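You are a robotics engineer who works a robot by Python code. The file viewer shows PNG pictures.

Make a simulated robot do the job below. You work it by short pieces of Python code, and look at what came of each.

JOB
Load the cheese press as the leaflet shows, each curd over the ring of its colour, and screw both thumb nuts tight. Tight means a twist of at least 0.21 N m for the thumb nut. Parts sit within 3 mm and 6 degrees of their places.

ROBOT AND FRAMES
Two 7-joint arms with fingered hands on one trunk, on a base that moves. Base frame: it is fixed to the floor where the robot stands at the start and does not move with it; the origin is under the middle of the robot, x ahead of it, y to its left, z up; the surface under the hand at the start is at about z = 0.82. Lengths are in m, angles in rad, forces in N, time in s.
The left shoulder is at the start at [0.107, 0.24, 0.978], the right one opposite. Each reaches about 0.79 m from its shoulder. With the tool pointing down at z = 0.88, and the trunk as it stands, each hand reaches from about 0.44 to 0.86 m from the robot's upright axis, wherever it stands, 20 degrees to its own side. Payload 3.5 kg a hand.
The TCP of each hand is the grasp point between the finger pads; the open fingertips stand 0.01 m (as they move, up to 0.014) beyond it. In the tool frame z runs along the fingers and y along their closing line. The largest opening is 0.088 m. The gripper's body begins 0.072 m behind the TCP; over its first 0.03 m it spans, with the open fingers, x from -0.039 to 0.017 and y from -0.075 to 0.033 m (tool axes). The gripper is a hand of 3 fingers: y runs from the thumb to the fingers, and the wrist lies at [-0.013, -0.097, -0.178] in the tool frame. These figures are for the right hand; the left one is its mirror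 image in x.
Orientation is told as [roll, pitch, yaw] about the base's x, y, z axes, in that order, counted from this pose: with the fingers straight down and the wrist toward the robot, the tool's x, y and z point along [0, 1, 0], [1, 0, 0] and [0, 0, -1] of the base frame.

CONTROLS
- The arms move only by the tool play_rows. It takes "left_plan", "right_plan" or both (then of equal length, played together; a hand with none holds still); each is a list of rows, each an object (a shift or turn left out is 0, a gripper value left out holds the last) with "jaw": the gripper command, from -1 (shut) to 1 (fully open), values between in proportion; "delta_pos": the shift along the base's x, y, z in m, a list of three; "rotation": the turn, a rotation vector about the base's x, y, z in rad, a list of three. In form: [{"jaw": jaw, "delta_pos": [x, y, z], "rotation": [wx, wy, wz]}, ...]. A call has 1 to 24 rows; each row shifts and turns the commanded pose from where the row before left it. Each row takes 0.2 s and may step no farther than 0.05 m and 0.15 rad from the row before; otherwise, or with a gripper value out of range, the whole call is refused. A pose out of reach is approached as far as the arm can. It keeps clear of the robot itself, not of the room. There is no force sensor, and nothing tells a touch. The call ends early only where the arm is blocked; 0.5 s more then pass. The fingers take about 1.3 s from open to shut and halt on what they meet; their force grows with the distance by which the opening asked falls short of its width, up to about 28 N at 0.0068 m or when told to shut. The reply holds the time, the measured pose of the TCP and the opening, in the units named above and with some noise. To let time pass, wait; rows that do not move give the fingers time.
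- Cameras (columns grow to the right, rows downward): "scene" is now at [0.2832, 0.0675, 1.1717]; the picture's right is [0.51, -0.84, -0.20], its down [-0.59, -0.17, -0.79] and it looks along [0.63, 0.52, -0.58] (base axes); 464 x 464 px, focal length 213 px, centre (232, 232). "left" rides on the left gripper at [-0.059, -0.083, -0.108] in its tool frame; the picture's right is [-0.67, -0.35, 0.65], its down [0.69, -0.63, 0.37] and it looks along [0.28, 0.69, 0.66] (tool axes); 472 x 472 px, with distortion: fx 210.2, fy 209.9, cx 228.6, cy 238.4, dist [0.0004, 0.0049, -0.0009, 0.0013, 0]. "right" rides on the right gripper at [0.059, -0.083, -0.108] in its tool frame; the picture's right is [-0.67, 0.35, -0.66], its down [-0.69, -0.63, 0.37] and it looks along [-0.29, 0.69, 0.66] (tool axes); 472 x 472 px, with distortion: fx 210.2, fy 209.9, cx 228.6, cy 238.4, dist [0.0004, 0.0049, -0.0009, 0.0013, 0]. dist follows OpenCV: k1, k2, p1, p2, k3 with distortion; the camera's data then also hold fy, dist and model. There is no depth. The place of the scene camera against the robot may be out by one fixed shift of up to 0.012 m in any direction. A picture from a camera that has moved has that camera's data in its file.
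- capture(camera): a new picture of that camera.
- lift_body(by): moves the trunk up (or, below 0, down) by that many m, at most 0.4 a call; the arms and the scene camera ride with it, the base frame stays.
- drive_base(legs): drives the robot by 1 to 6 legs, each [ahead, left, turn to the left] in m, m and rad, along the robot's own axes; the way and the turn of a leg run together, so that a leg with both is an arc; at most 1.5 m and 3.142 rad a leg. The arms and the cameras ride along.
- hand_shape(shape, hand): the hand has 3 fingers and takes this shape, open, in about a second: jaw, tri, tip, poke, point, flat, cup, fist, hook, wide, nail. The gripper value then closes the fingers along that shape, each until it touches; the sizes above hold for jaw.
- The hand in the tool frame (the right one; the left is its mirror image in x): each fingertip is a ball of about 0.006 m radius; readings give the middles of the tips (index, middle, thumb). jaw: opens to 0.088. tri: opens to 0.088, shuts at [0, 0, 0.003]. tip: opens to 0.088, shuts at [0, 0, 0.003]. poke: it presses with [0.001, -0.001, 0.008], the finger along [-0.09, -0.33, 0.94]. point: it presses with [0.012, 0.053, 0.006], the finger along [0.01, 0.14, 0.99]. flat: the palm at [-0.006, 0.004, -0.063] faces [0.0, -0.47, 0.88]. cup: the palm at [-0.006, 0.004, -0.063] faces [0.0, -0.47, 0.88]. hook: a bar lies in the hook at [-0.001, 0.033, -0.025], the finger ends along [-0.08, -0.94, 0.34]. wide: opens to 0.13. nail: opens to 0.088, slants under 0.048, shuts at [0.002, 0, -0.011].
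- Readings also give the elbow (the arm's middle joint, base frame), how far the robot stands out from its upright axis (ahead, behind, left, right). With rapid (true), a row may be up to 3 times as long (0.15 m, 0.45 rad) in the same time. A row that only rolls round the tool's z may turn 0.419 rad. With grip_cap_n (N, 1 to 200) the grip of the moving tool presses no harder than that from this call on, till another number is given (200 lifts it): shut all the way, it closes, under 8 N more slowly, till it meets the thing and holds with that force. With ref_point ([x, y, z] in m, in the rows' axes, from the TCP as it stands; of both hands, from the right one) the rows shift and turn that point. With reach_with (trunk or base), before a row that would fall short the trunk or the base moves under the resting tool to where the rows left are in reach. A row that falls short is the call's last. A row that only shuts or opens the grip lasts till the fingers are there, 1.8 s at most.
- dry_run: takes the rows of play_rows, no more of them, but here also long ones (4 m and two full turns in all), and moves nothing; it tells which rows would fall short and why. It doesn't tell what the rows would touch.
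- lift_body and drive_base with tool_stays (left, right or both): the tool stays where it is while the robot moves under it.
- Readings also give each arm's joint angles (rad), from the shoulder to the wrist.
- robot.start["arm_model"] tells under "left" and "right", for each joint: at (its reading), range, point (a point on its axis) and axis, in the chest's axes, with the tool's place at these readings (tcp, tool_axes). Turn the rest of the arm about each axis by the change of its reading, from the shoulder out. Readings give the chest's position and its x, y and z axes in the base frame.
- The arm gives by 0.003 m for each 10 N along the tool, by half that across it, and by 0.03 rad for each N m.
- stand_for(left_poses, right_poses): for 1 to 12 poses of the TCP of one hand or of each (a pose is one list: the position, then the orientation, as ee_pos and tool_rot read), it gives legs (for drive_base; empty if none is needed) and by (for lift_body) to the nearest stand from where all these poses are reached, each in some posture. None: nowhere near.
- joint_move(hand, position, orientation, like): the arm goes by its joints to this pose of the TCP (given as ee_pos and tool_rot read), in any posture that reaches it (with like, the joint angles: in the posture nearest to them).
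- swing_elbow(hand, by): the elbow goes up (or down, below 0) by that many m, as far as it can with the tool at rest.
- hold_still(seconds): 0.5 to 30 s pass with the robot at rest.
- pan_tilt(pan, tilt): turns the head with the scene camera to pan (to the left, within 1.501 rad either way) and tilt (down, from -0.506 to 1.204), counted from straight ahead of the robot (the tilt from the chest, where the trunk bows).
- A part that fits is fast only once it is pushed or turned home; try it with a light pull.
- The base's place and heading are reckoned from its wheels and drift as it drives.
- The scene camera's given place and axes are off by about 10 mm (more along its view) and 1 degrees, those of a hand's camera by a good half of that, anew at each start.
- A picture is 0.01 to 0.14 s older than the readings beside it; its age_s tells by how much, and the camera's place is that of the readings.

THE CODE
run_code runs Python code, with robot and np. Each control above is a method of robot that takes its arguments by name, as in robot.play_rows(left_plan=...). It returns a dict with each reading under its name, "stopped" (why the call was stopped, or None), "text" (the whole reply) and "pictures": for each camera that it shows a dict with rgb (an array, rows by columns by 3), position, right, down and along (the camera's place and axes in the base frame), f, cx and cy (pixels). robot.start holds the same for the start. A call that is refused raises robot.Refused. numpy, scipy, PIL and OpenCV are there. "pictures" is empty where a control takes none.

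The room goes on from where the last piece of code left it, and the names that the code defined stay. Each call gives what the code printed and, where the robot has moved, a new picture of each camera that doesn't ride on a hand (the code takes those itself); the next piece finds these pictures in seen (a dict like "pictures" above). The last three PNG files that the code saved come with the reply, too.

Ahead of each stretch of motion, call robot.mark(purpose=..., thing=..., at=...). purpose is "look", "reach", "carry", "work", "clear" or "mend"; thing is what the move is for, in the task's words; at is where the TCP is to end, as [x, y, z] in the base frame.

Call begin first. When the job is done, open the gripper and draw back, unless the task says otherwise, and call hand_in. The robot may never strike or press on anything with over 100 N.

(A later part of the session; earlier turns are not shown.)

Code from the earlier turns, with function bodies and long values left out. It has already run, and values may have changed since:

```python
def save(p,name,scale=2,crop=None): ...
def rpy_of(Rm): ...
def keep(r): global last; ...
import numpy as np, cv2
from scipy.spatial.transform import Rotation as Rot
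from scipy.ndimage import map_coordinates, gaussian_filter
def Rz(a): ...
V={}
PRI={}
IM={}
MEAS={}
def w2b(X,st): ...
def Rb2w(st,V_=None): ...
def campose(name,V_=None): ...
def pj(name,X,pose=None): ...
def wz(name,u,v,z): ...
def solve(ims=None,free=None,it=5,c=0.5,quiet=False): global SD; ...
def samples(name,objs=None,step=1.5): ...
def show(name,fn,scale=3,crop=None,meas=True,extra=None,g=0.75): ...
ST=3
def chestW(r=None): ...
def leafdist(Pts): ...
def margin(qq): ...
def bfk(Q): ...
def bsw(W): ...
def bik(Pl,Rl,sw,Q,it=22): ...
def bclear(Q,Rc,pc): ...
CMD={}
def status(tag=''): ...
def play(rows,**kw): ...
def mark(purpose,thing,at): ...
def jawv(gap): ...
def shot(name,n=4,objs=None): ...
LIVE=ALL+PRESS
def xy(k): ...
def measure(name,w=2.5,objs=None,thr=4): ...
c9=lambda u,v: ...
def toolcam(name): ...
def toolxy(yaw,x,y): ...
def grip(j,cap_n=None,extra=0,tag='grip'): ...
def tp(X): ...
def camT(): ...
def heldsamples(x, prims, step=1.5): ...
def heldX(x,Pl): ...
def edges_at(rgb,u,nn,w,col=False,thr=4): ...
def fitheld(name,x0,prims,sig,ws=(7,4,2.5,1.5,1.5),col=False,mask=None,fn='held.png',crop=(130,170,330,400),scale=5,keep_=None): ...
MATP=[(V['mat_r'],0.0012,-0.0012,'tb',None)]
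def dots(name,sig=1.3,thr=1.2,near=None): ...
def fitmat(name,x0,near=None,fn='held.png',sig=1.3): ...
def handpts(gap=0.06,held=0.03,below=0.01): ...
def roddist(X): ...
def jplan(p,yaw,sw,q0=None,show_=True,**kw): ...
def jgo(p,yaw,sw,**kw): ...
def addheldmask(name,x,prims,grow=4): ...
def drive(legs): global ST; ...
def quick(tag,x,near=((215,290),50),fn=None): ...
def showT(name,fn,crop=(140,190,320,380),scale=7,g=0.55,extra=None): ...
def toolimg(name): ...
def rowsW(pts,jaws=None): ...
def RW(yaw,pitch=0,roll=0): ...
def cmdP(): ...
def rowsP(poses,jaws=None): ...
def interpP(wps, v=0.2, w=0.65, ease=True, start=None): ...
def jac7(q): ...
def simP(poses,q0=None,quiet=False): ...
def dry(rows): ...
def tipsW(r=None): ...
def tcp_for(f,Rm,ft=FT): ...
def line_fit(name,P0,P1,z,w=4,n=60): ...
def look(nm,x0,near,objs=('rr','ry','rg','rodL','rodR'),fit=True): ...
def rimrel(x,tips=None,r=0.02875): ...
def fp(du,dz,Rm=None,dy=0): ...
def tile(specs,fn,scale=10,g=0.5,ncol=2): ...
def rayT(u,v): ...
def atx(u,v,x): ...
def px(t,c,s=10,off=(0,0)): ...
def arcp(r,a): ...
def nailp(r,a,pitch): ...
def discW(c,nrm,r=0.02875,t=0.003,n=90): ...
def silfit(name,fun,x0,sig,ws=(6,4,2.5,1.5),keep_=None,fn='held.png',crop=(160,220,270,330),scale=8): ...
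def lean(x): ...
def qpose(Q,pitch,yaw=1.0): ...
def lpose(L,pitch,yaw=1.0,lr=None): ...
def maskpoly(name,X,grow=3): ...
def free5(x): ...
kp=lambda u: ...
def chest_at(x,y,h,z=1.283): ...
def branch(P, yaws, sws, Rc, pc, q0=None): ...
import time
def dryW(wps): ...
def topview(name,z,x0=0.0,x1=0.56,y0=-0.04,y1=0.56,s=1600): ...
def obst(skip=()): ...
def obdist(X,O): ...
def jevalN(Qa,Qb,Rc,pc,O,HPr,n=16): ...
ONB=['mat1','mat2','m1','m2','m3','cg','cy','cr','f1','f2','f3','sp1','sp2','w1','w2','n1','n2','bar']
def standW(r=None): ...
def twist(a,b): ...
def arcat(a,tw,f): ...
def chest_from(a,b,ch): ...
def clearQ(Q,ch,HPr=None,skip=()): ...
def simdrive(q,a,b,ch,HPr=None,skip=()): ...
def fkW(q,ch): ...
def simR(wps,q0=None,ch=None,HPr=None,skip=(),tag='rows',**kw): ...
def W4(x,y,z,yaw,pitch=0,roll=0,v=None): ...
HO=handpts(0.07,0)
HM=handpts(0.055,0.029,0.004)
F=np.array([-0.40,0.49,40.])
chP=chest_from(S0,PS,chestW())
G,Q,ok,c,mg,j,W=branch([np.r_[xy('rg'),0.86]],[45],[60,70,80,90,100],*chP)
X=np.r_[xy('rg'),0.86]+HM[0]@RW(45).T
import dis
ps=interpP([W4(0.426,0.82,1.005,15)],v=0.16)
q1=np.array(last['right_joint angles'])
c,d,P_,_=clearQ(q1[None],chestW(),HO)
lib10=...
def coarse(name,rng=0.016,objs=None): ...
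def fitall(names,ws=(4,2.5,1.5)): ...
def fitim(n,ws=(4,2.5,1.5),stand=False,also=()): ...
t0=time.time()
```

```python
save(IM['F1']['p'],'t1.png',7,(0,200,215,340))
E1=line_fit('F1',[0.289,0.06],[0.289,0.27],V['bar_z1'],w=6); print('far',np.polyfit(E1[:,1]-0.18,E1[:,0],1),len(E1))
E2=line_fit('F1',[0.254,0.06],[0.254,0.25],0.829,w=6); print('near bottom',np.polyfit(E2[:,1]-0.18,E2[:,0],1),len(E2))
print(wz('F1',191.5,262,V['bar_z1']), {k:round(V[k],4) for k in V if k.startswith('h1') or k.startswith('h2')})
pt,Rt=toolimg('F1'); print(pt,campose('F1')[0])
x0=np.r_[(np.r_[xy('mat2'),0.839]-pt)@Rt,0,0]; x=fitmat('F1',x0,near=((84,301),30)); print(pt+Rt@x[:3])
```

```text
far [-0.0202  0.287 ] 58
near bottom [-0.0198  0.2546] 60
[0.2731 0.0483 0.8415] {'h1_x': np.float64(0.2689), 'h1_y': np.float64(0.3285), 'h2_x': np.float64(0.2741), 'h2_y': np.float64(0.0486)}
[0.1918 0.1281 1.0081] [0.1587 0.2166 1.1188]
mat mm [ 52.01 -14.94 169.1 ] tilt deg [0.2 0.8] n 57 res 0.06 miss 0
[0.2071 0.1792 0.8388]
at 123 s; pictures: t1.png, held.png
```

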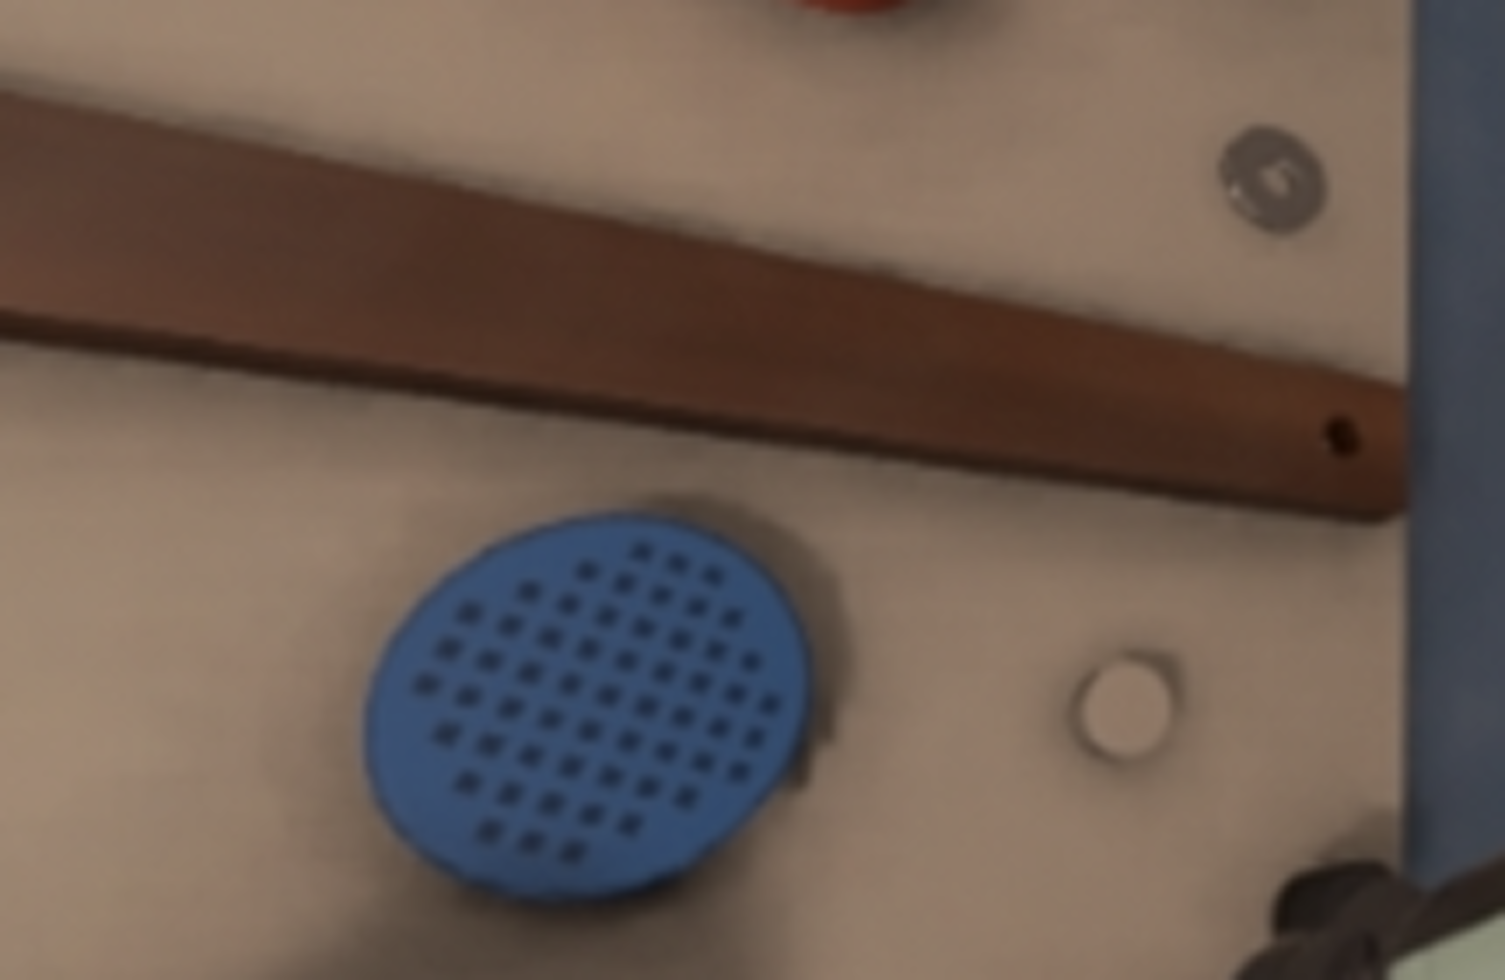

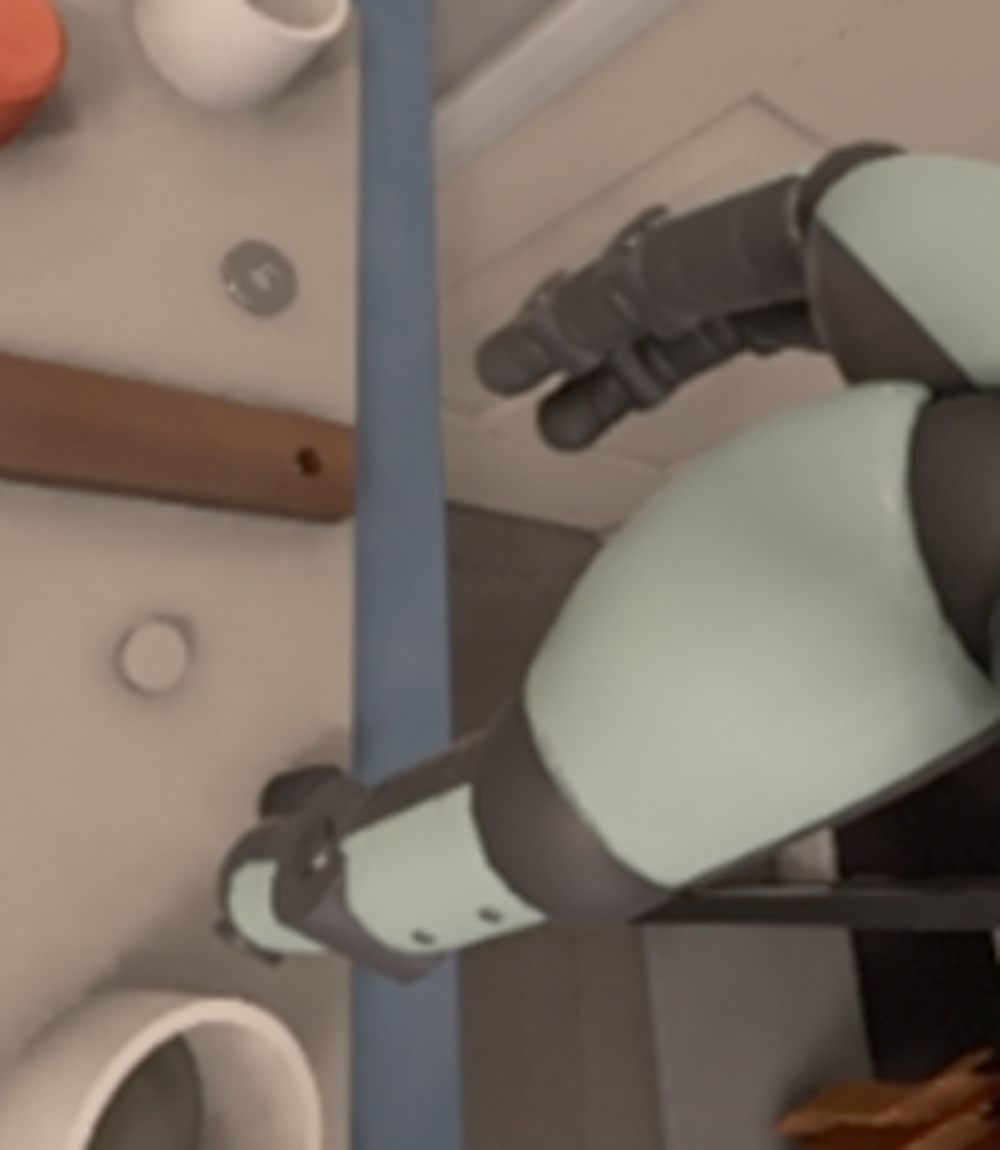

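```python
lib11='''
def servo(x,xd,rot=True):
    p0,R0_=cmdP(); dR=Rot.from_rotvec([x[3]-xd[3],x[4]-xd[4],0]).as_matrix() if rot else np.eye(3); Rn=R0_@dR
    return p0+R0_@np.array(x[:3])-Rn@np.array(xd[:3]),Rn
def move(wps,jaw=None,cap_n=None,v=0.2,w=0.65,tag='',hold=0,jaw_at=0,**kw):
    ps=interpP(wps,v=v,w=w,**kw); rows=rowsP(ps,[jaw if i>=jaw_at else None for i in range(len(ps))])+[dict(delta_pos=[0,0,0])]*hold
    r=play(rows,**({'grip_cap_n':cap_n} if cap_n else {})); status(tag); return r
def matfit(nm,Xw,fn='held.png'):
    pt,Rt=toolimg(nm); nT=np.array([0,0,1.])@Rt; x0=np.r_[(np.array(Xw)-pt)@Rt,np.arcsin(nT[1]),-np.arcsin(nT[0])]; u=tp(x0[:3]); rr=np.linalg.norm(tp(x0[:3]+[0.029,0,0])-u)
    return fitmat(nm,x0,near=(tuple(u[0]),max(30,1.5*rr)),fn=fn)
'''
open('lib11.py','w').write(lib11); exec(lib11)
m2=np.r_[0.2071,0.1792,0.8388]
ws=[W4(0.205,0.172,0.90,35,-0.6,-1.5),W4(m2[0]-0.001,m2[1]+0.001,0.852,40,-0.6,-1.5,v=0.12)]
simR(ws,HPr=HO,skip=['mat2'])
mark('reach','blue mat',m2+[0,0,0.002])
move(ws,v=0.2); shot('F2'); fitim('F2',(6,4,2.5,1.5)); x=matfit('F2',m2); print(last['right_fingertips'],toolimg('F2')[0]); show('F2','F2.png',2)
```

```text
rows leaf 0.301 obj 0.005 (end 0.005) margin 0.27 j1 sw 81>35 [ 0.04  1.6  -1.08  1.38  0.61  0.27  0.85]
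 t 126.0 tcp [0.2088 0.1795 0.8526] yaw 40.2 err mm [ 2.7 -0.7  0.6] mrad [ 0. -3. -4.] gap 0.0711 q [ 0.02  1.61 -1.06  1.37  0.58  0.29  0.87] sw 34 clr 0.360 
{'F2': (991, 0.34)}
mat mm [ 0.85 -0.86 13.86] tilt deg [0.4 1.5] n 55 res 0.06 miss 1
[[0.0058, 0.041, 0.0034], [-0.0082, 0.0416, 0.0036], [0.0004, -0.0413, 0.0032]] [0.2083 0.1795 0.8534]
at 126 s; pictures: scene, held.png, F2.png
```

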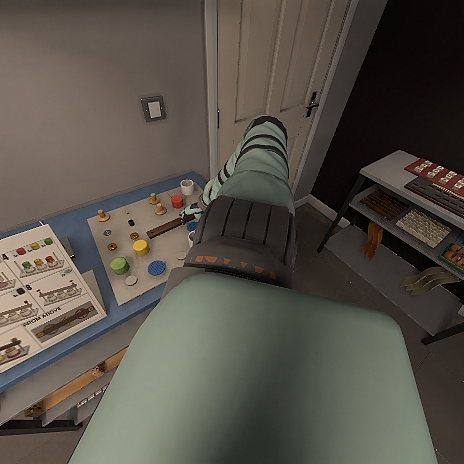

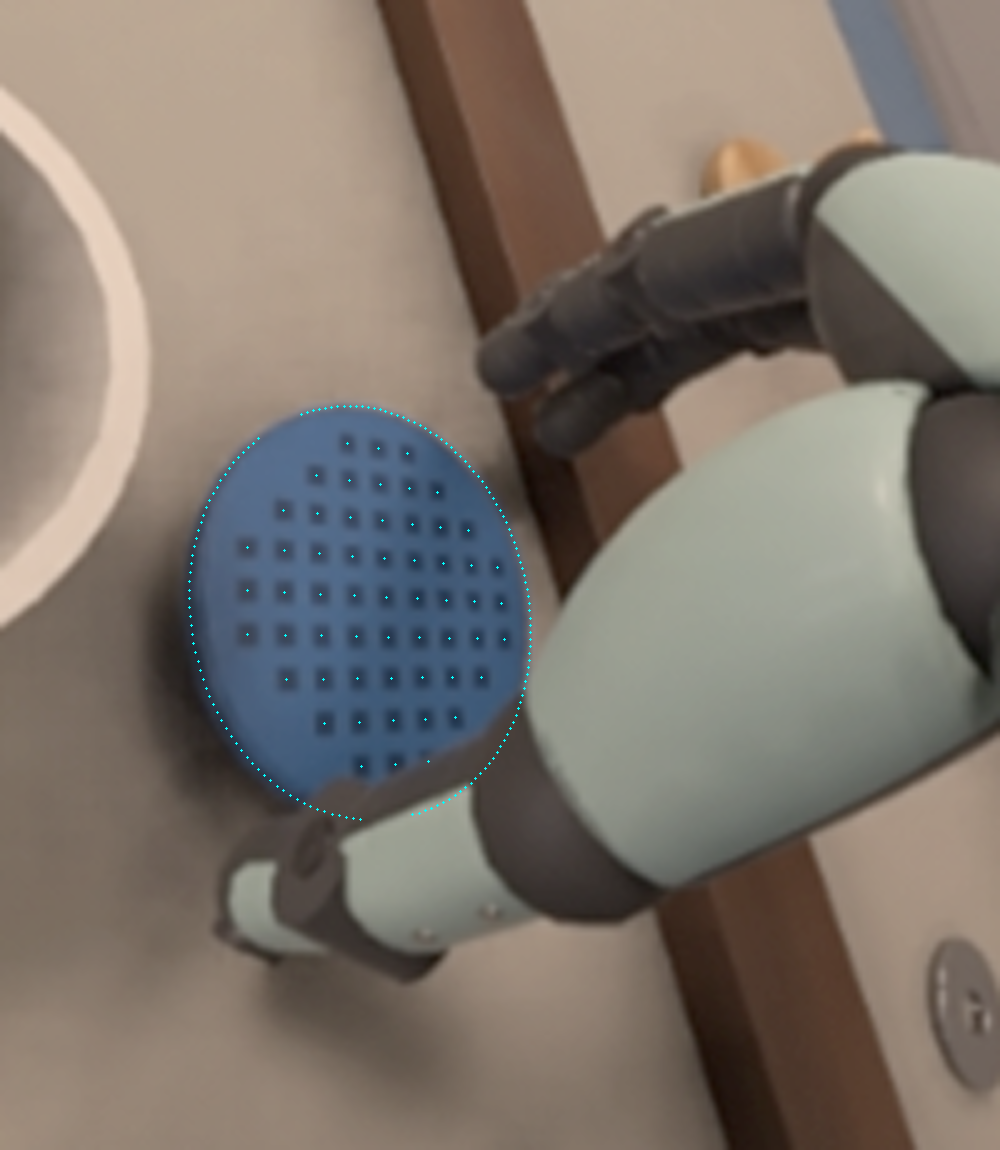

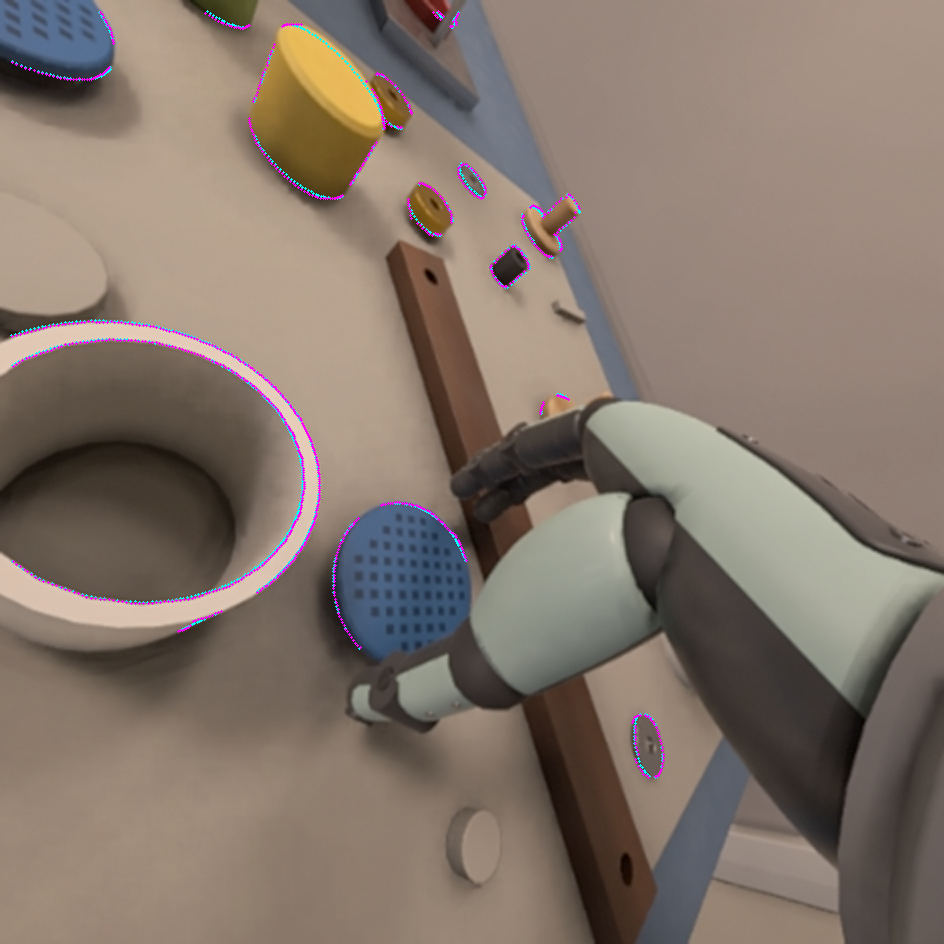

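```python
XD=np.r_[-0.0005,-0.0003,0.0021,np.radians(0.6),np.radians(1.45)]
PS=np.array([-0.25,0.47,88.]); SF=standW()
def toF(p,yaw,A=None,B=None):
    A=PS if A is None else A; B=standW() if B is None else B; Rr=Rz(np.radians(B[2]-A[2])); return np.r_[Rr@(np.array(p)-[A[0],A[1],0])+[B[0],B[1],0],yaw+B[2]-A[2]]
for hov,yw,ro in [((0.39,0.75,1.005),25,-25),((0.39,0.73,1.005),35,-25),((0.39,0.73,1.005),45,-25),((0.39,0.73,1.005),25,-15)]:
    tF=toF(hov,yw); print(tF)
    q3=simR([W4(0.207,0.179,0.90,40),W4(*tF)],HPr=HM,skip=['mat2'])
    ch2=simdrive(q3,SF,PS,chestW(),HM,['mat2'])
    q4=simR([W4(0.375,0.68,0.90,yw,0,ro),W4(*xy('rr'),0.86,yw,0,ro)],q3,ch2,HM)
    c,W=bclear(q4[None],*ch2); print('   end clr',c)
```

```text
[  0.239    0.204    1.005  -22.5439]
rows leaf 0.228 obj 0.021 (end 0.128) margin 0.43 j1 sw 33>73 [-0.57  1.58  0.17  1.82  1.16 -1.22  1.85]
drive [ 0.051 -0.146  0.83 ] leaf 0.061 obj 0.020 corner -0.029 end tcp [0.39  0.75  1.005]
rows leaf 0.018 obj 0.026 (end 0.026) margin 0.63 j1 sw 71>77 [-0.19  1.29 -0.41  1.71  0.88 -1.6   1.95]
   end clr [0.0212]
[  0.2243   0.1905   1.005  -12.5439]
rows leaf 0.257 obj 0.021 (end 0.123) margin -0.67 j5 sw 33>17 [-0.68  2.28 -0.39  1.86  3.48  0.4  -0.79]
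drive [ 0.051 -0.146  0.83 ] leaf 0.058 obj 0.021 corner -0.029 end tcp [0.39  0.73  1.005]
rows leaf -0.002 obj 0.023 (end 0.023) margin -0.65 j5 sw 10>-14 [-1.67  2.74  0.11  1.64  3.52  0.72 -0.63]
   end clr [-0.0008]
[ 0.2243  0.1905  1.005  -2.5439]
rows leaf 0.275 obj 0.021 (end 0.123) margin -0.10 j5 sw 33>4 [-0.82  2.4  -0.43  1.82  2.64  0.33  0.05]
drive [ 0.051 -0.146  0.83 ] leaf 0.056 obj 0.021 corner -0.029 end tcp [0.39  0.73  1.005]
rows leaf 0.005 obj 0.022 (end 0.022) margin -0.54 j1 sw -1>-11 [-1.7   2.66  0.17  1.67  3.24  0.81 -0.67]
   end clr [0.005]
[  0.2243   0.1905   1.005  -22.5439]
rows leaf 0.243 obj 0.021 (end 0.123) margin -0.80 j5 sw 33>52 [ 1.68  2.02 -2.38  1.9   3.66  0.9  -1.59]
drive [ 0.051 -0.146  0.83 ] leaf 0.061 obj 0.021 corner -0.029 end tcp [0.39  0.73  1.005]
rows leaf 0.030 obj 0.025 (end 0.025) margin -0.76 j5 sw 48>35 [ 0.65  1.63 -1.7   1.78  3.35  1.07 -1.3 ]
   end clr [0.0321]
at 126 s; pictures: none, as the robot has not moved
```

```python
lib12='''
def posture(p,Rm,sw,ch,q0=None):
    Rc,pc=ch; q0=np.array([-0.6,1.2,0.05,1.5,0.95,-0.8,1.4]) if q0 is None else np.array(q0); t,Rr,pts,_=bfk(q0[None]); s0=bsw(pts)[0]; Q=q0[None].copy(); pl=(np.array(p)-pc)@Rc
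    rv=Rot.from_matrix(Rc.T@Rm@Rr[0].T).as_rotvec()
    for f in np.linspace(0.125,1,8): Q,ok=bik(t+(pl-t)*f,(Rot.from_rotvec(rv*f).as_matrix()@Rr[0])[None],np.array([s0+(np.radians(sw)-s0)*f]),Q,it=5 if f<1 else 14)
    return Q[0],bool(ok[0])
def jcheck(qa,qb,ch,HPr,skip=(),tag='joint'):
    lf,od,tl,L,dq,P=jevalN(np.array(qa)[None],np.array(qb)[None],*ch,obst(skip),HPr,25); a,b=P[0,0],P[0,-1]; u=(b-a)/np.linalg.norm(b-a); d=P[0]-a; dev=np.linalg.norm(d-np.outer(d@u,u),axis=1).max()
    print(tag,'leaf %.3f obj %.3f tilt %.0f len %.2f dev %.3f dq %.2f zmin %.3f zmax %.3f xmax %.3f margin %.2f'%(lf[0],od[0],tl[0],L[0],dev,dq[0],P[0,:,2].min(),P[0,:,2].max(),P[0,:,0].max(),margin(np.array(qb))),np.round(qb,2)); return dict(leaf=lf[0],obj=od[0],tilt=tl[0],dev=dev,dq=dq[0])
def jmove(p,Rm,like,tag='joint'):
    pb=w2b(np.array(p,float),ST); Rt=Rb2w(ST).T@Rm
    keep(robot.joint_move(hand='right',position=[float(a) for a in pb],orientation=[float(a) for a in rpy_of(Rt)],like=[float(a) for a in like])); CMD['p']=pb; CMD['R']=Rt; status(tag)
    assert not last['stopped'],last['text']
'''
open('lib12.py','w').write(lib12); exec(lib12)
chP=chest_from(SF,PS,chestW())
for k,opts in [('rr',[(15,0),(25,-15),(35,-20),(45,-25),(60,-25),(25,-25)]),('rg',[(45,0),(45,25),(35,25),(60,25)])]:
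  for yw,ro in opts:
    o=[]
    for sw in [60,75,90]:
        qq,ok=posture(np.r_[xy(k),0.86],RW(yw,0,ro),sw,chP); c,d,_,_=clearQ(qq[None],chP,handpts(0.068,0)); o.append('sw%d ok%d leaf %.3f rod %.3f mg %.2f q6 %.2f'%(sw,ok,c[0],d[0],margin(qq),qq[5]))
    print(k,yw,ro,' | '.join(o))
qa=simR([W4(0.207,0.179,0.89,40)],HPr=HM,skip=['mat2'])
for yw in [30,45]:
  tF=toF((0.39,0.73,1.005),yw)
  for sw in [65,75]:
    qb,ok=posture(tF[:3],RW(tF[3]),sw,chestW()); jcheck(qa,qb,chestW(),HM,['mat2'])
```

```text
rr 15 0 sw60 ok1 leaf 0.041 rod 0.011 mg 0.67 q6 -1.09 | sw75 ok1 leaf 0.037 rod 0.011 mg 0.67 q6 -1.19 | sw90 ok1 leaf 0.029 rod 0.011 mg 0.65 q6 -1.28
rr 25 -15 sw60 ok1 leaf 0.032 rod 0.031 mg 0.76 q6 -1.26 | sw75 ok1 leaf 0.030 rod 0.031 mg 0.77 q6 -1.37 | sw90 ok1 leaf 0.022 rod 0.031 mg 0.76 q6 -1.46
rr 35 -20 sw60 ok1 leaf 0.028 rod 0.035 mg 0.74 q6 -1.25 | sw75 ok1 leaf 0.026 rod 0.035 mg 0.75 q6 -1.34 | sw90 ok1 leaf 0.019 rod 0.035 mg 0.74 q6 -1.41
rr 45 -25 sw60 ok1 leaf 0.024 rod 0.028 mg 0.72 q6 -1.23 | sw75 ok1 leaf 0.021 rod 0.028 mg 0.73 q6 -1.29 | sw90 ok1 leaf 0.016 rod 0.028 mg 0.72 q6 -1.35
rr 60 -25 sw60 ok1 leaf 0.030 rod 0.018 mg 0.71 q6 -0.99 | sw75 ok1 leaf 0.027 rod 0.018 mg 0.63 q6 -1.02 | sw90 ok1 leaf 0.022 rod 0.018 mg 0.61 q6 -1.06
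rr 25 -25 sw60 ok1 leaf 0.023 rod 0.042 mg 0.79 q6 -1.46 | sw75 ok1 leaf 0.022 rod 0.042 mg 0.81 q6 -1.58 | sw90 ok1 leaf 0.016 rod 0.042 mg 0.81 q6 -1.67
rg 45 0 sw60 ok1 leaf 0.058 rod 0.021 mg 1.14 q6 -0.64 | sw75 ok1 leaf 0.054 rod 0.021 mg 1.15 q6 -0.76 | sw90 ok1 leaf 0.043 rod 0.021 mg 1.16 q6 -0.88
rg 45 25 sw60 ok1 leaf 0.080 rod 0.023 mg 1.18 q6 -0.07 | sw75 ok1 leaf 0.068 rod 0.023 mg 1.18 q6 -0.24 | sw90 ok1 leaf 0.050 rod 0.023 mg 1.10 q6 -0.42
rg 35 25 sw60 ok1 leaf 0.072 rod 0.030 mg 0.77 q6 -0.26 | sw75 ok1 leaf 0.062 rod 0.030 mg 1.17 q6 -0.35 | sw90 ok1 leaf 0.046 rod 0.030 mg 1.08 q6 -0.48
rg 60 25 sw60 ok1 leaf 0.079 rod 0.013 mg -0.12 q6 -0.36 | sw75 ok1 leaf 0.063 rod 0.013 mg 0.40 q6 -0.44 | sw90 ok1 leaf 0.046 rod 0.013 mg 0.75 q6 -0.57
rows leaf 0.349 obj 0.018 (end 0.028) margin 0.84 j2 sw 33>32 [ 0.07  1.72 -1.13  1.46  0.54  0.31  0.98]
joint leaf 0.250 obj 0.028 tilt 2 len 0.13 dev 0.024 dq 1.50 zmin 0.890 zmax 1.005 xmax 0.229 margin 0.26 [-0.89  1.66  0.37  1.85  1.1  -1.    1.8 ]
joint leaf 0.246 obj 0.027 tilt 2 len 0.16 dev 0.042 dq 1.47 zmin 0.890 zmax 1.005 xmax 0.231 margin 0.40 [-0.75  1.53  0.35  1.86  1.12 -1.13  1.72]
joint leaf 0.275 obj 0.028 tilt 2 len 0.13 dev 0.026 dq 1.59 zmin 0.890 zmax 1.005 xmax 0.227 margin 0.16 [-0.99  1.61  0.46  1.81  1.1  -0.76  1.41]
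joint leaf 0.266 obj 0.027 tilt 2 len 0.16 dev 0.046 dq 1.55 zmin 0.889 zmax 1.005 xmax 0.230 margin 0.31 [-0.84  1.49  0.43  1.82  1.14 -0.9   1.31]
at 126 s; pictures: none, as the robot has not moved
```

```python
p,Rm=servo(x,XD); p0,_=cmdP(); print(p-p0)
play(rowsP([(p0+(p-p0)*[0.8,0.8,0.6],Rm),(p,Rm),(p,Rm)])); status()
shot('F3',n=6); x=fitmat('F3',XD,near=(tuple(tp(XD[:3])[0]),45)); print(last['right_fingertips'])
```

```text
[-0.001   0.0005 -0.0118]
 t 127.4 tcp [0.2049 0.1792 0.8433] yaw 40.2 err mm [-0.2 -1.5  3.1] mrad [-5. -1. -4.] gap 0.0711 q [-0.    1.57 -1.03  1.35  0.59  0.3   0.83] sw 35 clr 0.360 
mat mm [-1.37  0.72  3.22] tilt deg [1.  1.5] n 48 res 0.07 miss 3
[[0.0058, 0.041, 0.0034], [-0.0082, 0.0416, 0.0036], [0.0004, -0.0413, 0.0032]]
at 127 s; pictures: scene, held.png
```

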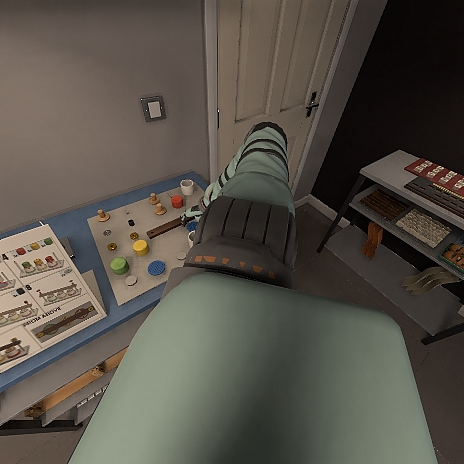

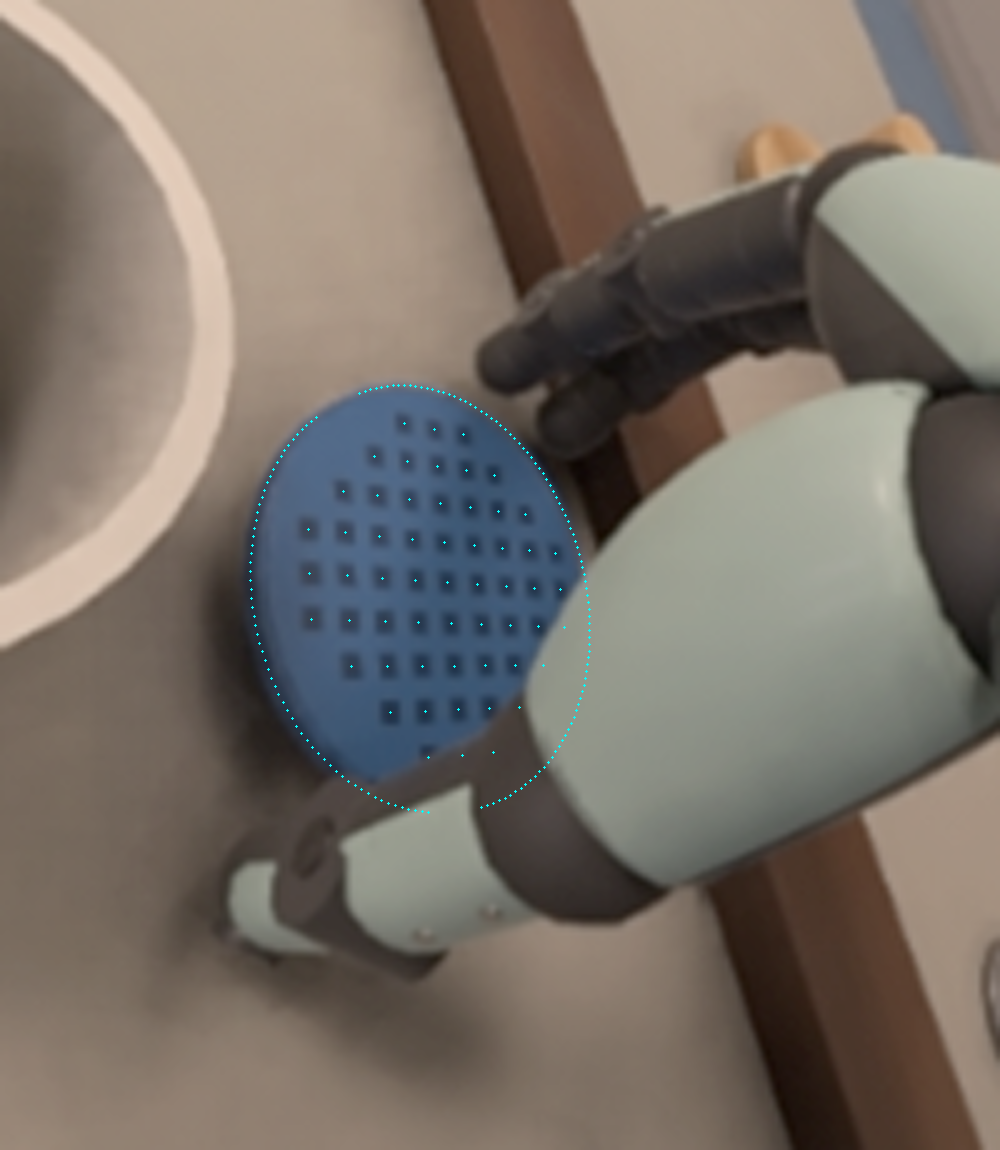

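```python
p,Rm=servo(x,XD,rot=False); print(p-cmdP()[0])
play(rowsP([(p,Rm),(p,Rm)])); status()
shot('F4',n=6); x=fitmat('F4',XD,near=(tuple(tp(XD[:3])[0]),45),fn='held.png')
```

```text
[ 0.0014 -0.     -0.0011]
 t 128.0 tcp [0.2071 0.1785 0.8401] yaw 40.2 err mm [ 0.6 -2.1  1. ] mrad [-6.  0. -4.] gap 0.0711 q [ 0.01  1.56 -1.04  1.34  0.59  0.3   0.84] sw 35 clr 0.360 
mat mm [-0.96  0.31  1.58] tilt deg [0.9 1.5] n 47 res 0.08 miss 4
at 128 s; pictures: scene, held.png
```

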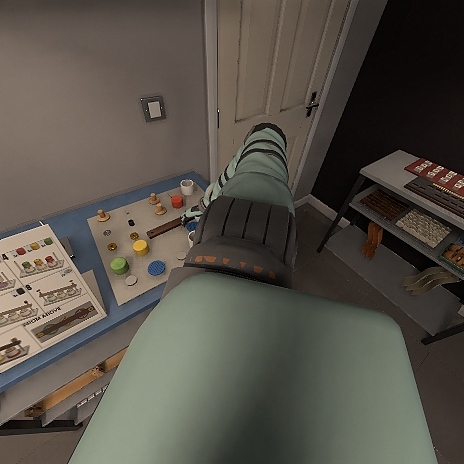

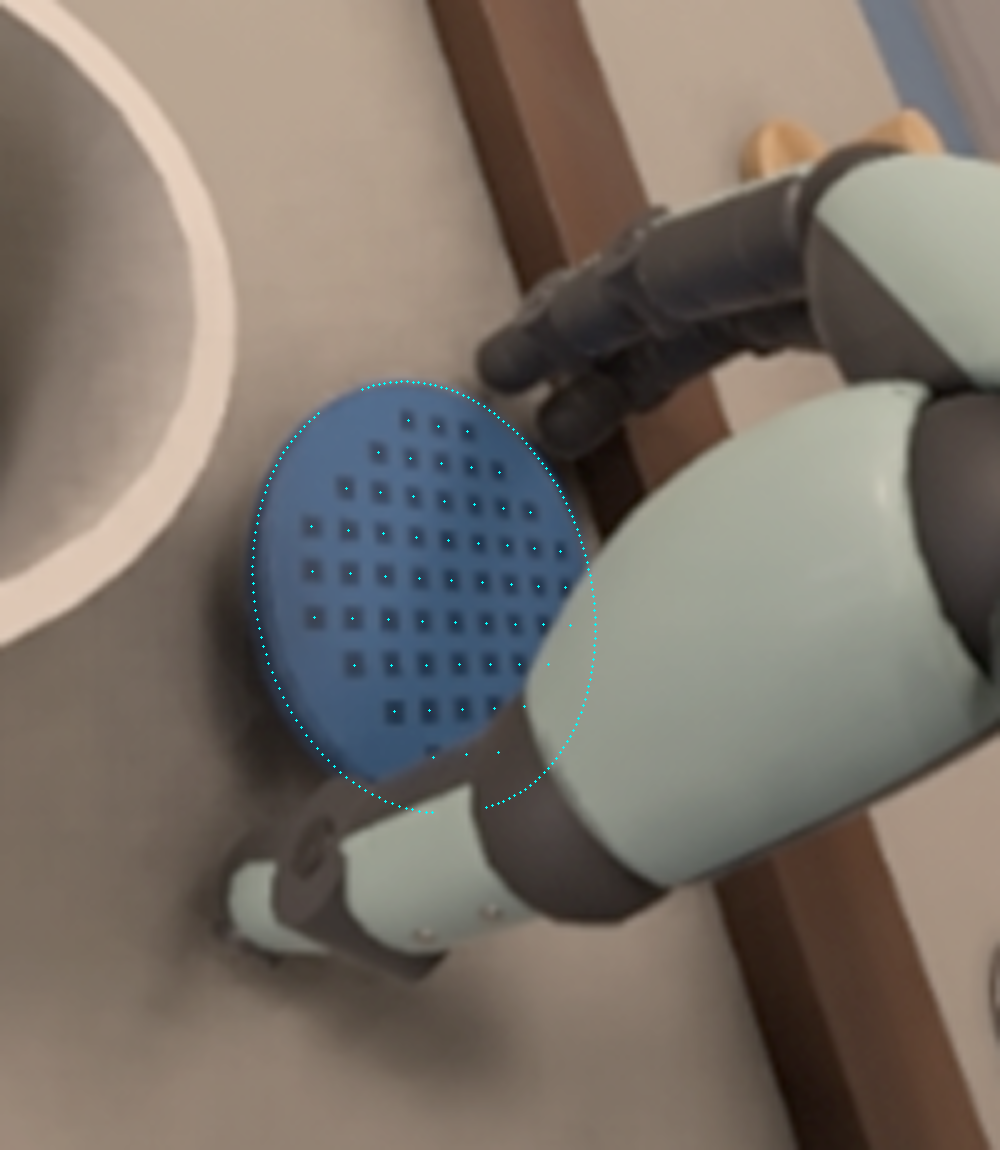

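```python
grip(jawv(0.050),2.5)
shot('F5',n=2); x=fitmat('F5',x,near=(tuple(tp(XD[:3])[0]),45),fn=None)
assert 0.0008<x[2]<0.003 and abs(x[3])<0.06 and abs(x[4]-0.025)<0.06
mark('carry','blue mat',np.r_[xy('rr'),0.86])
c=cmdP(); move([(c[0]+[0,0,0.05],c[1])],v=0.1); print(last['right_fingertips'])
shot('F6',n=2); x=fitmat('F6',x,near=(tuple(tp(XD[:3])[0]),45))
```

```text
grip t 129.1 tcp [0.207  0.1784 0.8401] yaw 40.2 err mm [ 0.6 -2.2  1. ] mrad [-8.  0. -4.] gap 0.0549 q [ 0.01  1.56 -1.04  1.34  0.59  0.3   0.84] sw 35 clr 0.360 
   tips [[0.0056, 0.033, 0.0028], [-0.0104, 0.0331, 0.0033], [0.0004, -0.0332, 0.003]]
mat mm [-0.97  0.49  1.21] tilt deg [1.2 2.2] n 51 res 0.1 miss 0
 t 130.3 tcp [0.206  0.1791 0.8904] yaw 40.2 err mm [-0.5 -1.6  1.3] mrad [-8.  0. -4.] gap 0.0546 q [-0.05  1.72 -0.99  1.48  0.66  0.29  0.84] sw 33 clr 0.362 
[[0.0056, 0.033, 0.0028], [-0.0087, 0.0328, 0.003], [0.0002, -0.0344, 0.0033]]
mat mm [-0.99  0.4   1.4 ] tilt deg [1.  2.8] n 51 res 0.1 miss 0
at 130 s; pictures: scene, held.png
```

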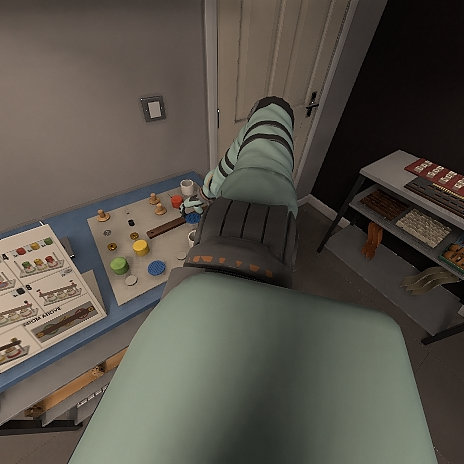

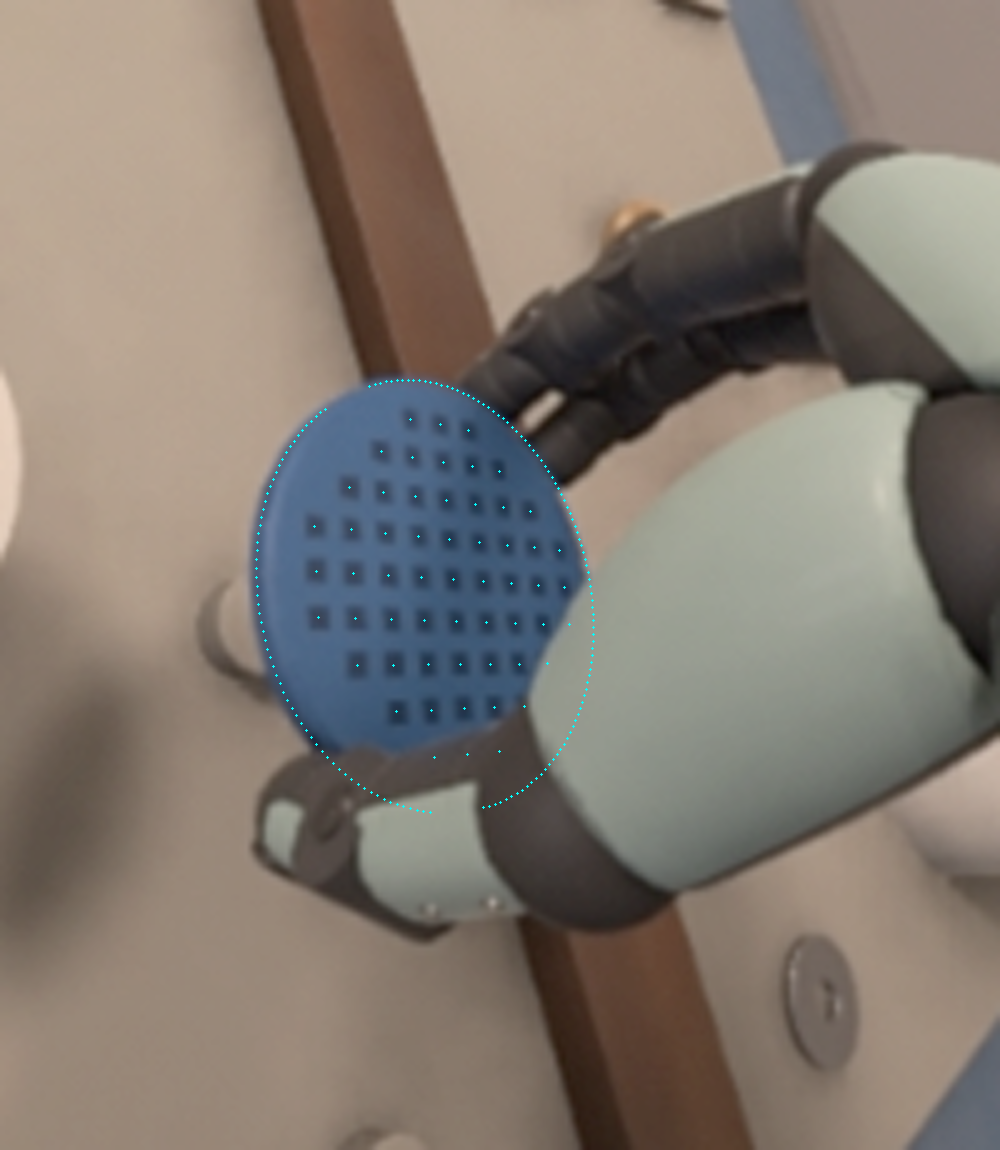

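```python
tF=toF((0.39,0.73,1.005),25); qb,ok=posture(tF[:3],RW(tF[3]),72,chestW()); i=jcheck(last['right_joint angles'],qb,chestW(),HM,['mat2']); assert ok and i['tilt']<8
ch2=simdrive(qb,standW(),PS,chestW(),HM,['mat2'])
shot('F7',n=1); x=fitmat('F7',x,near=(tuple(tp(XD[:3])[0]),45),fn=None); assert 0.0003<x[2]<0.003 and abs(x[3])<0.07 and abs(x[4])<0.12
ONB.remove('mat2'); LIVE.remove('mat2')
jmove(tF[:3],RW(tF[3]),qb)
shot('F8',n=1); x=fitmat('F8',x,near=(tuple(tp(XD[:3])[0]),45),fn=None); assert -0.001<x[2]<0.003 and abs(x[3])<0.1 and abs(x[4])<0.2
drive([[float(a) for a in twist(standW(),PS)]])
shot('G1',n=2); x=fitmat('G1',x,near=(tuple(tp(XD[:3])[0]),45)); addheldmask('G1',x,MATP); show('G1','G1.png',2,meas=False)
```

```text
joint leaf 0.242 obj 0.028 tilt 2 len 0.14 dev 0.031 dq 1.47 zmin 0.892 zmax 1.005 xmax 0.227 margin 0.41 [-0.74  1.58  0.31  1.86  1.13 -1.17  1.86]
drive [ 0.051 -0.146  0.83 ] leaf 0.061 obj 0.021 corner -0.029 end tcp [0.39  0.73  1.005]
mat mm [-0.97  0.37  1.36] tilt deg [1.  2.8] n 51 res 0.1 miss 0
joint t 132.5 tcp [0.2237 0.1903 1.0048] yaw -22.6 err mm [-0.6 -0.2 -0.2] mrad [-3. -0.  1.] gap 0.0544 q [-0.74  1.54  0.32  1.86  1.12 -1.2   1.84] sw 73 clr 0.247 
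mat mm [-0.78  0.49  1.63] tilt deg [1.  3.1] n 51 res 0.08 miss 0
robot [-0.2505  0.4728] 87.3 
drove t 134.9 tcp [0.3938 0.7258 1.0047] yaw 24.3 err mm [ 1.   1.1 -0.3] mrad [ 1. -7. -1.] gap 0.0537 q [-0.74  1.55  0.32  1.86  1.13 -1.2   1.84] sw 73 clr 0.065 
mat mm [-0.83  0.68  1.89] tilt deg [0.8 3.5] n 51 res 0.08 miss 1
at 135 s; pictures: scene, held.png, G1.png
```

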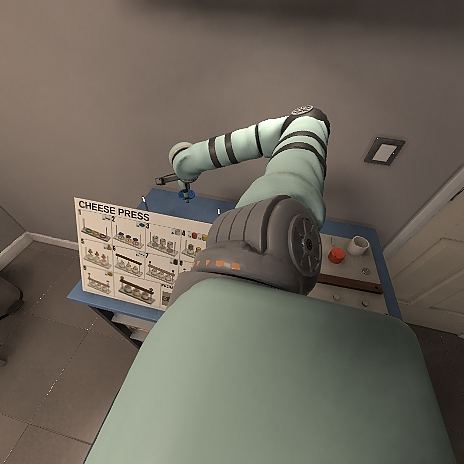

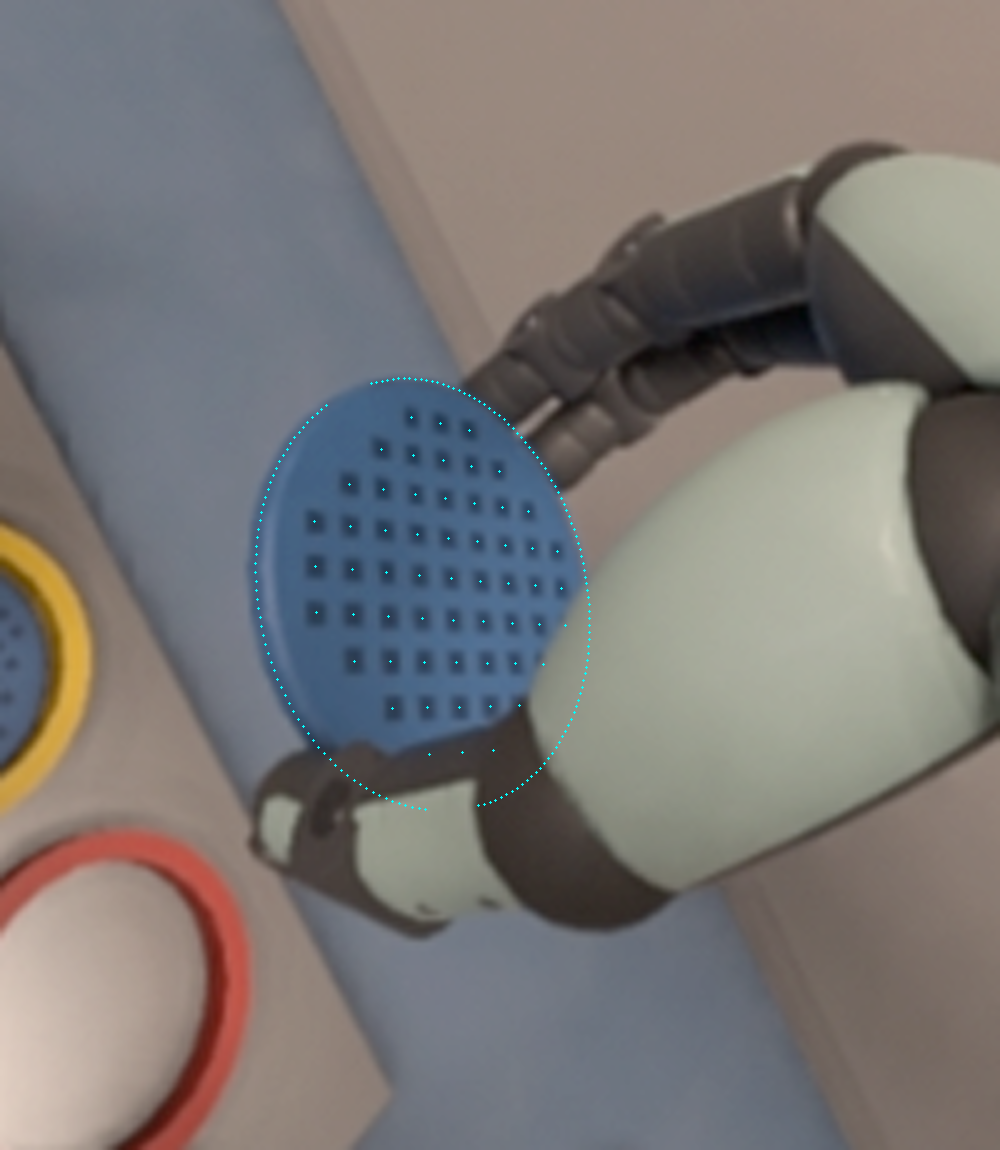

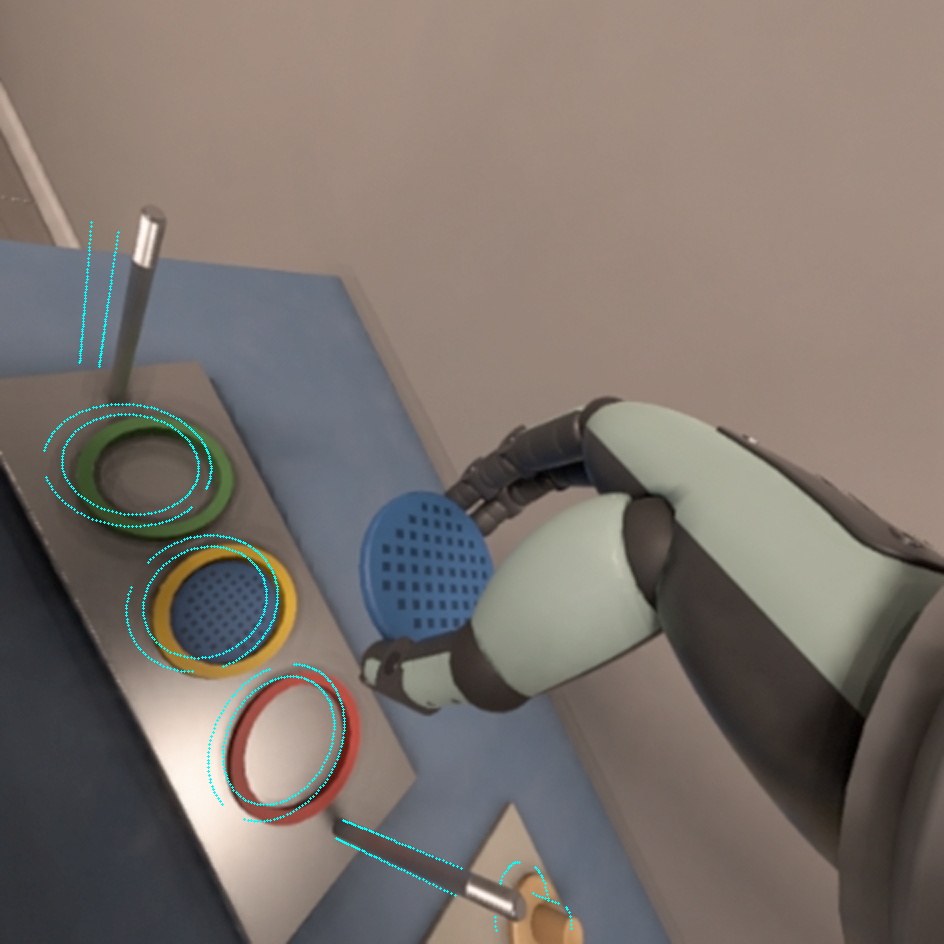

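```python
coarse('G1',0.02); fitim('G1',(6,4,2.5,1.5),True); print(standW()); show('G1','G1.png',2)
def offs(nm):
    pt,Rt=toolimg(nm); p0,R0_=cmdP(); return pt-p0,Rot.from_matrix(Rt@R0_.T).as_rotvec()
print(offs('G1'))
def matpose(x,ring,yaw,dip,h,shift):
    # tool pose that puts the held mat's centre over the ring, its +x side down for dip<0
    Rm=RW(yaw,0,dip)@Rot.from_rotvec([x[3],x[4],0]).as_matrix().T; low=-np.sign(dip)*RW(yaw)[:,0]
    return np.r_[xy(ring),V['ring_z1']+h]+shift*low-Rm@(x[:3]+[0,0,0.0007]),Rm
OFF=np.array([0.002,0,0.001])
p,Rm=matpose(x,'rr',24,-20,0.024,0.001); print(p)
ws=[(p-OFF+[0,0.012,0.05],Rm),(p-OFF,Rm,0.12)]
simR(ws,HPr=HM)
```

```text
coarse -8.0 10.0 4.01
{'G1': (898, 0.25)}
[-0.254   0.4729 88.1067]
(array([ 0.0022,  0.0005, -0.0001]), array([-0.0043, -0.0023,  0.0044]))
[0.3727 0.6726 0.8747]
rows leaf 0.011 obj 0.028 (end 0.028) margin 0.46 j1 sw 70>75 [-0.24  1.34 -0.39  1.76  0.9  -1.61  2.01]
at 135 s; pictures: G1.png
```

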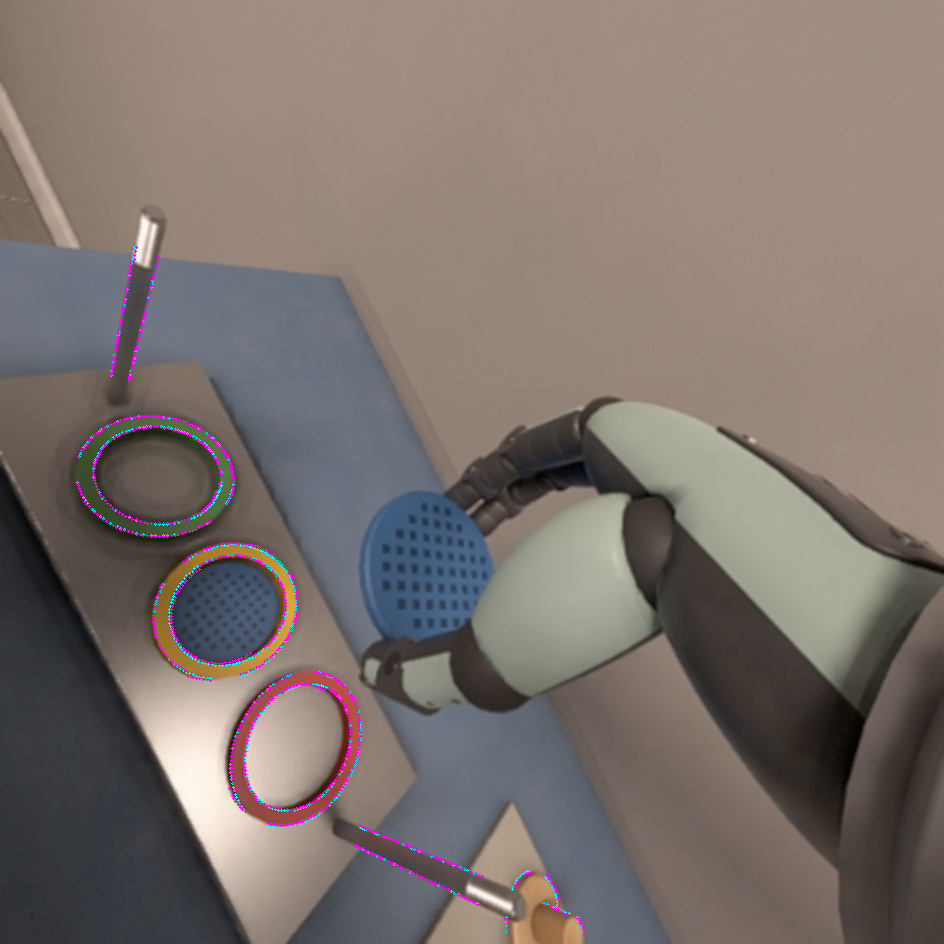

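```python
for yw,dip in [(24,-16),(30,-16),(18,-14)]:
    p,Rm=matpose(x,'rr',yw,dip,0.018,0.001)
    ws=[W4(0.392,0.69,0.92,yw,0,-6),(p-OFF+[0.004,0.002,0.018],RW(yw,0,dip+2)),(p-OFF,Rm,0.1)]
    q4=simR(ws,HPr=HM); print(bclear(q4[None],*chestW())[0])
```

```text
rows leaf 0.020 obj 0.027 (end 0.027) margin 0.44 j1 sw 72>78 [-0.32  1.28 -0.28  1.76  0.84 -1.54  1.97]
[0.0204]
rows leaf 0.020 obj 0.027 (end 0.027) margin 0.43 j1 sw 72>77 [-0.37  1.28 -0.24  1.79  0.76 -1.44  1.87]
[0.0202]
rows leaf 0.023 obj 0.026 (end 0.026) margin 0.44 j1 sw 72>78 [-0.29  1.29 -0.29  1.75  0.9  -1.58  2.06]
[0.0226]
at 135 s; pictures: none, as the robot has not moved
```

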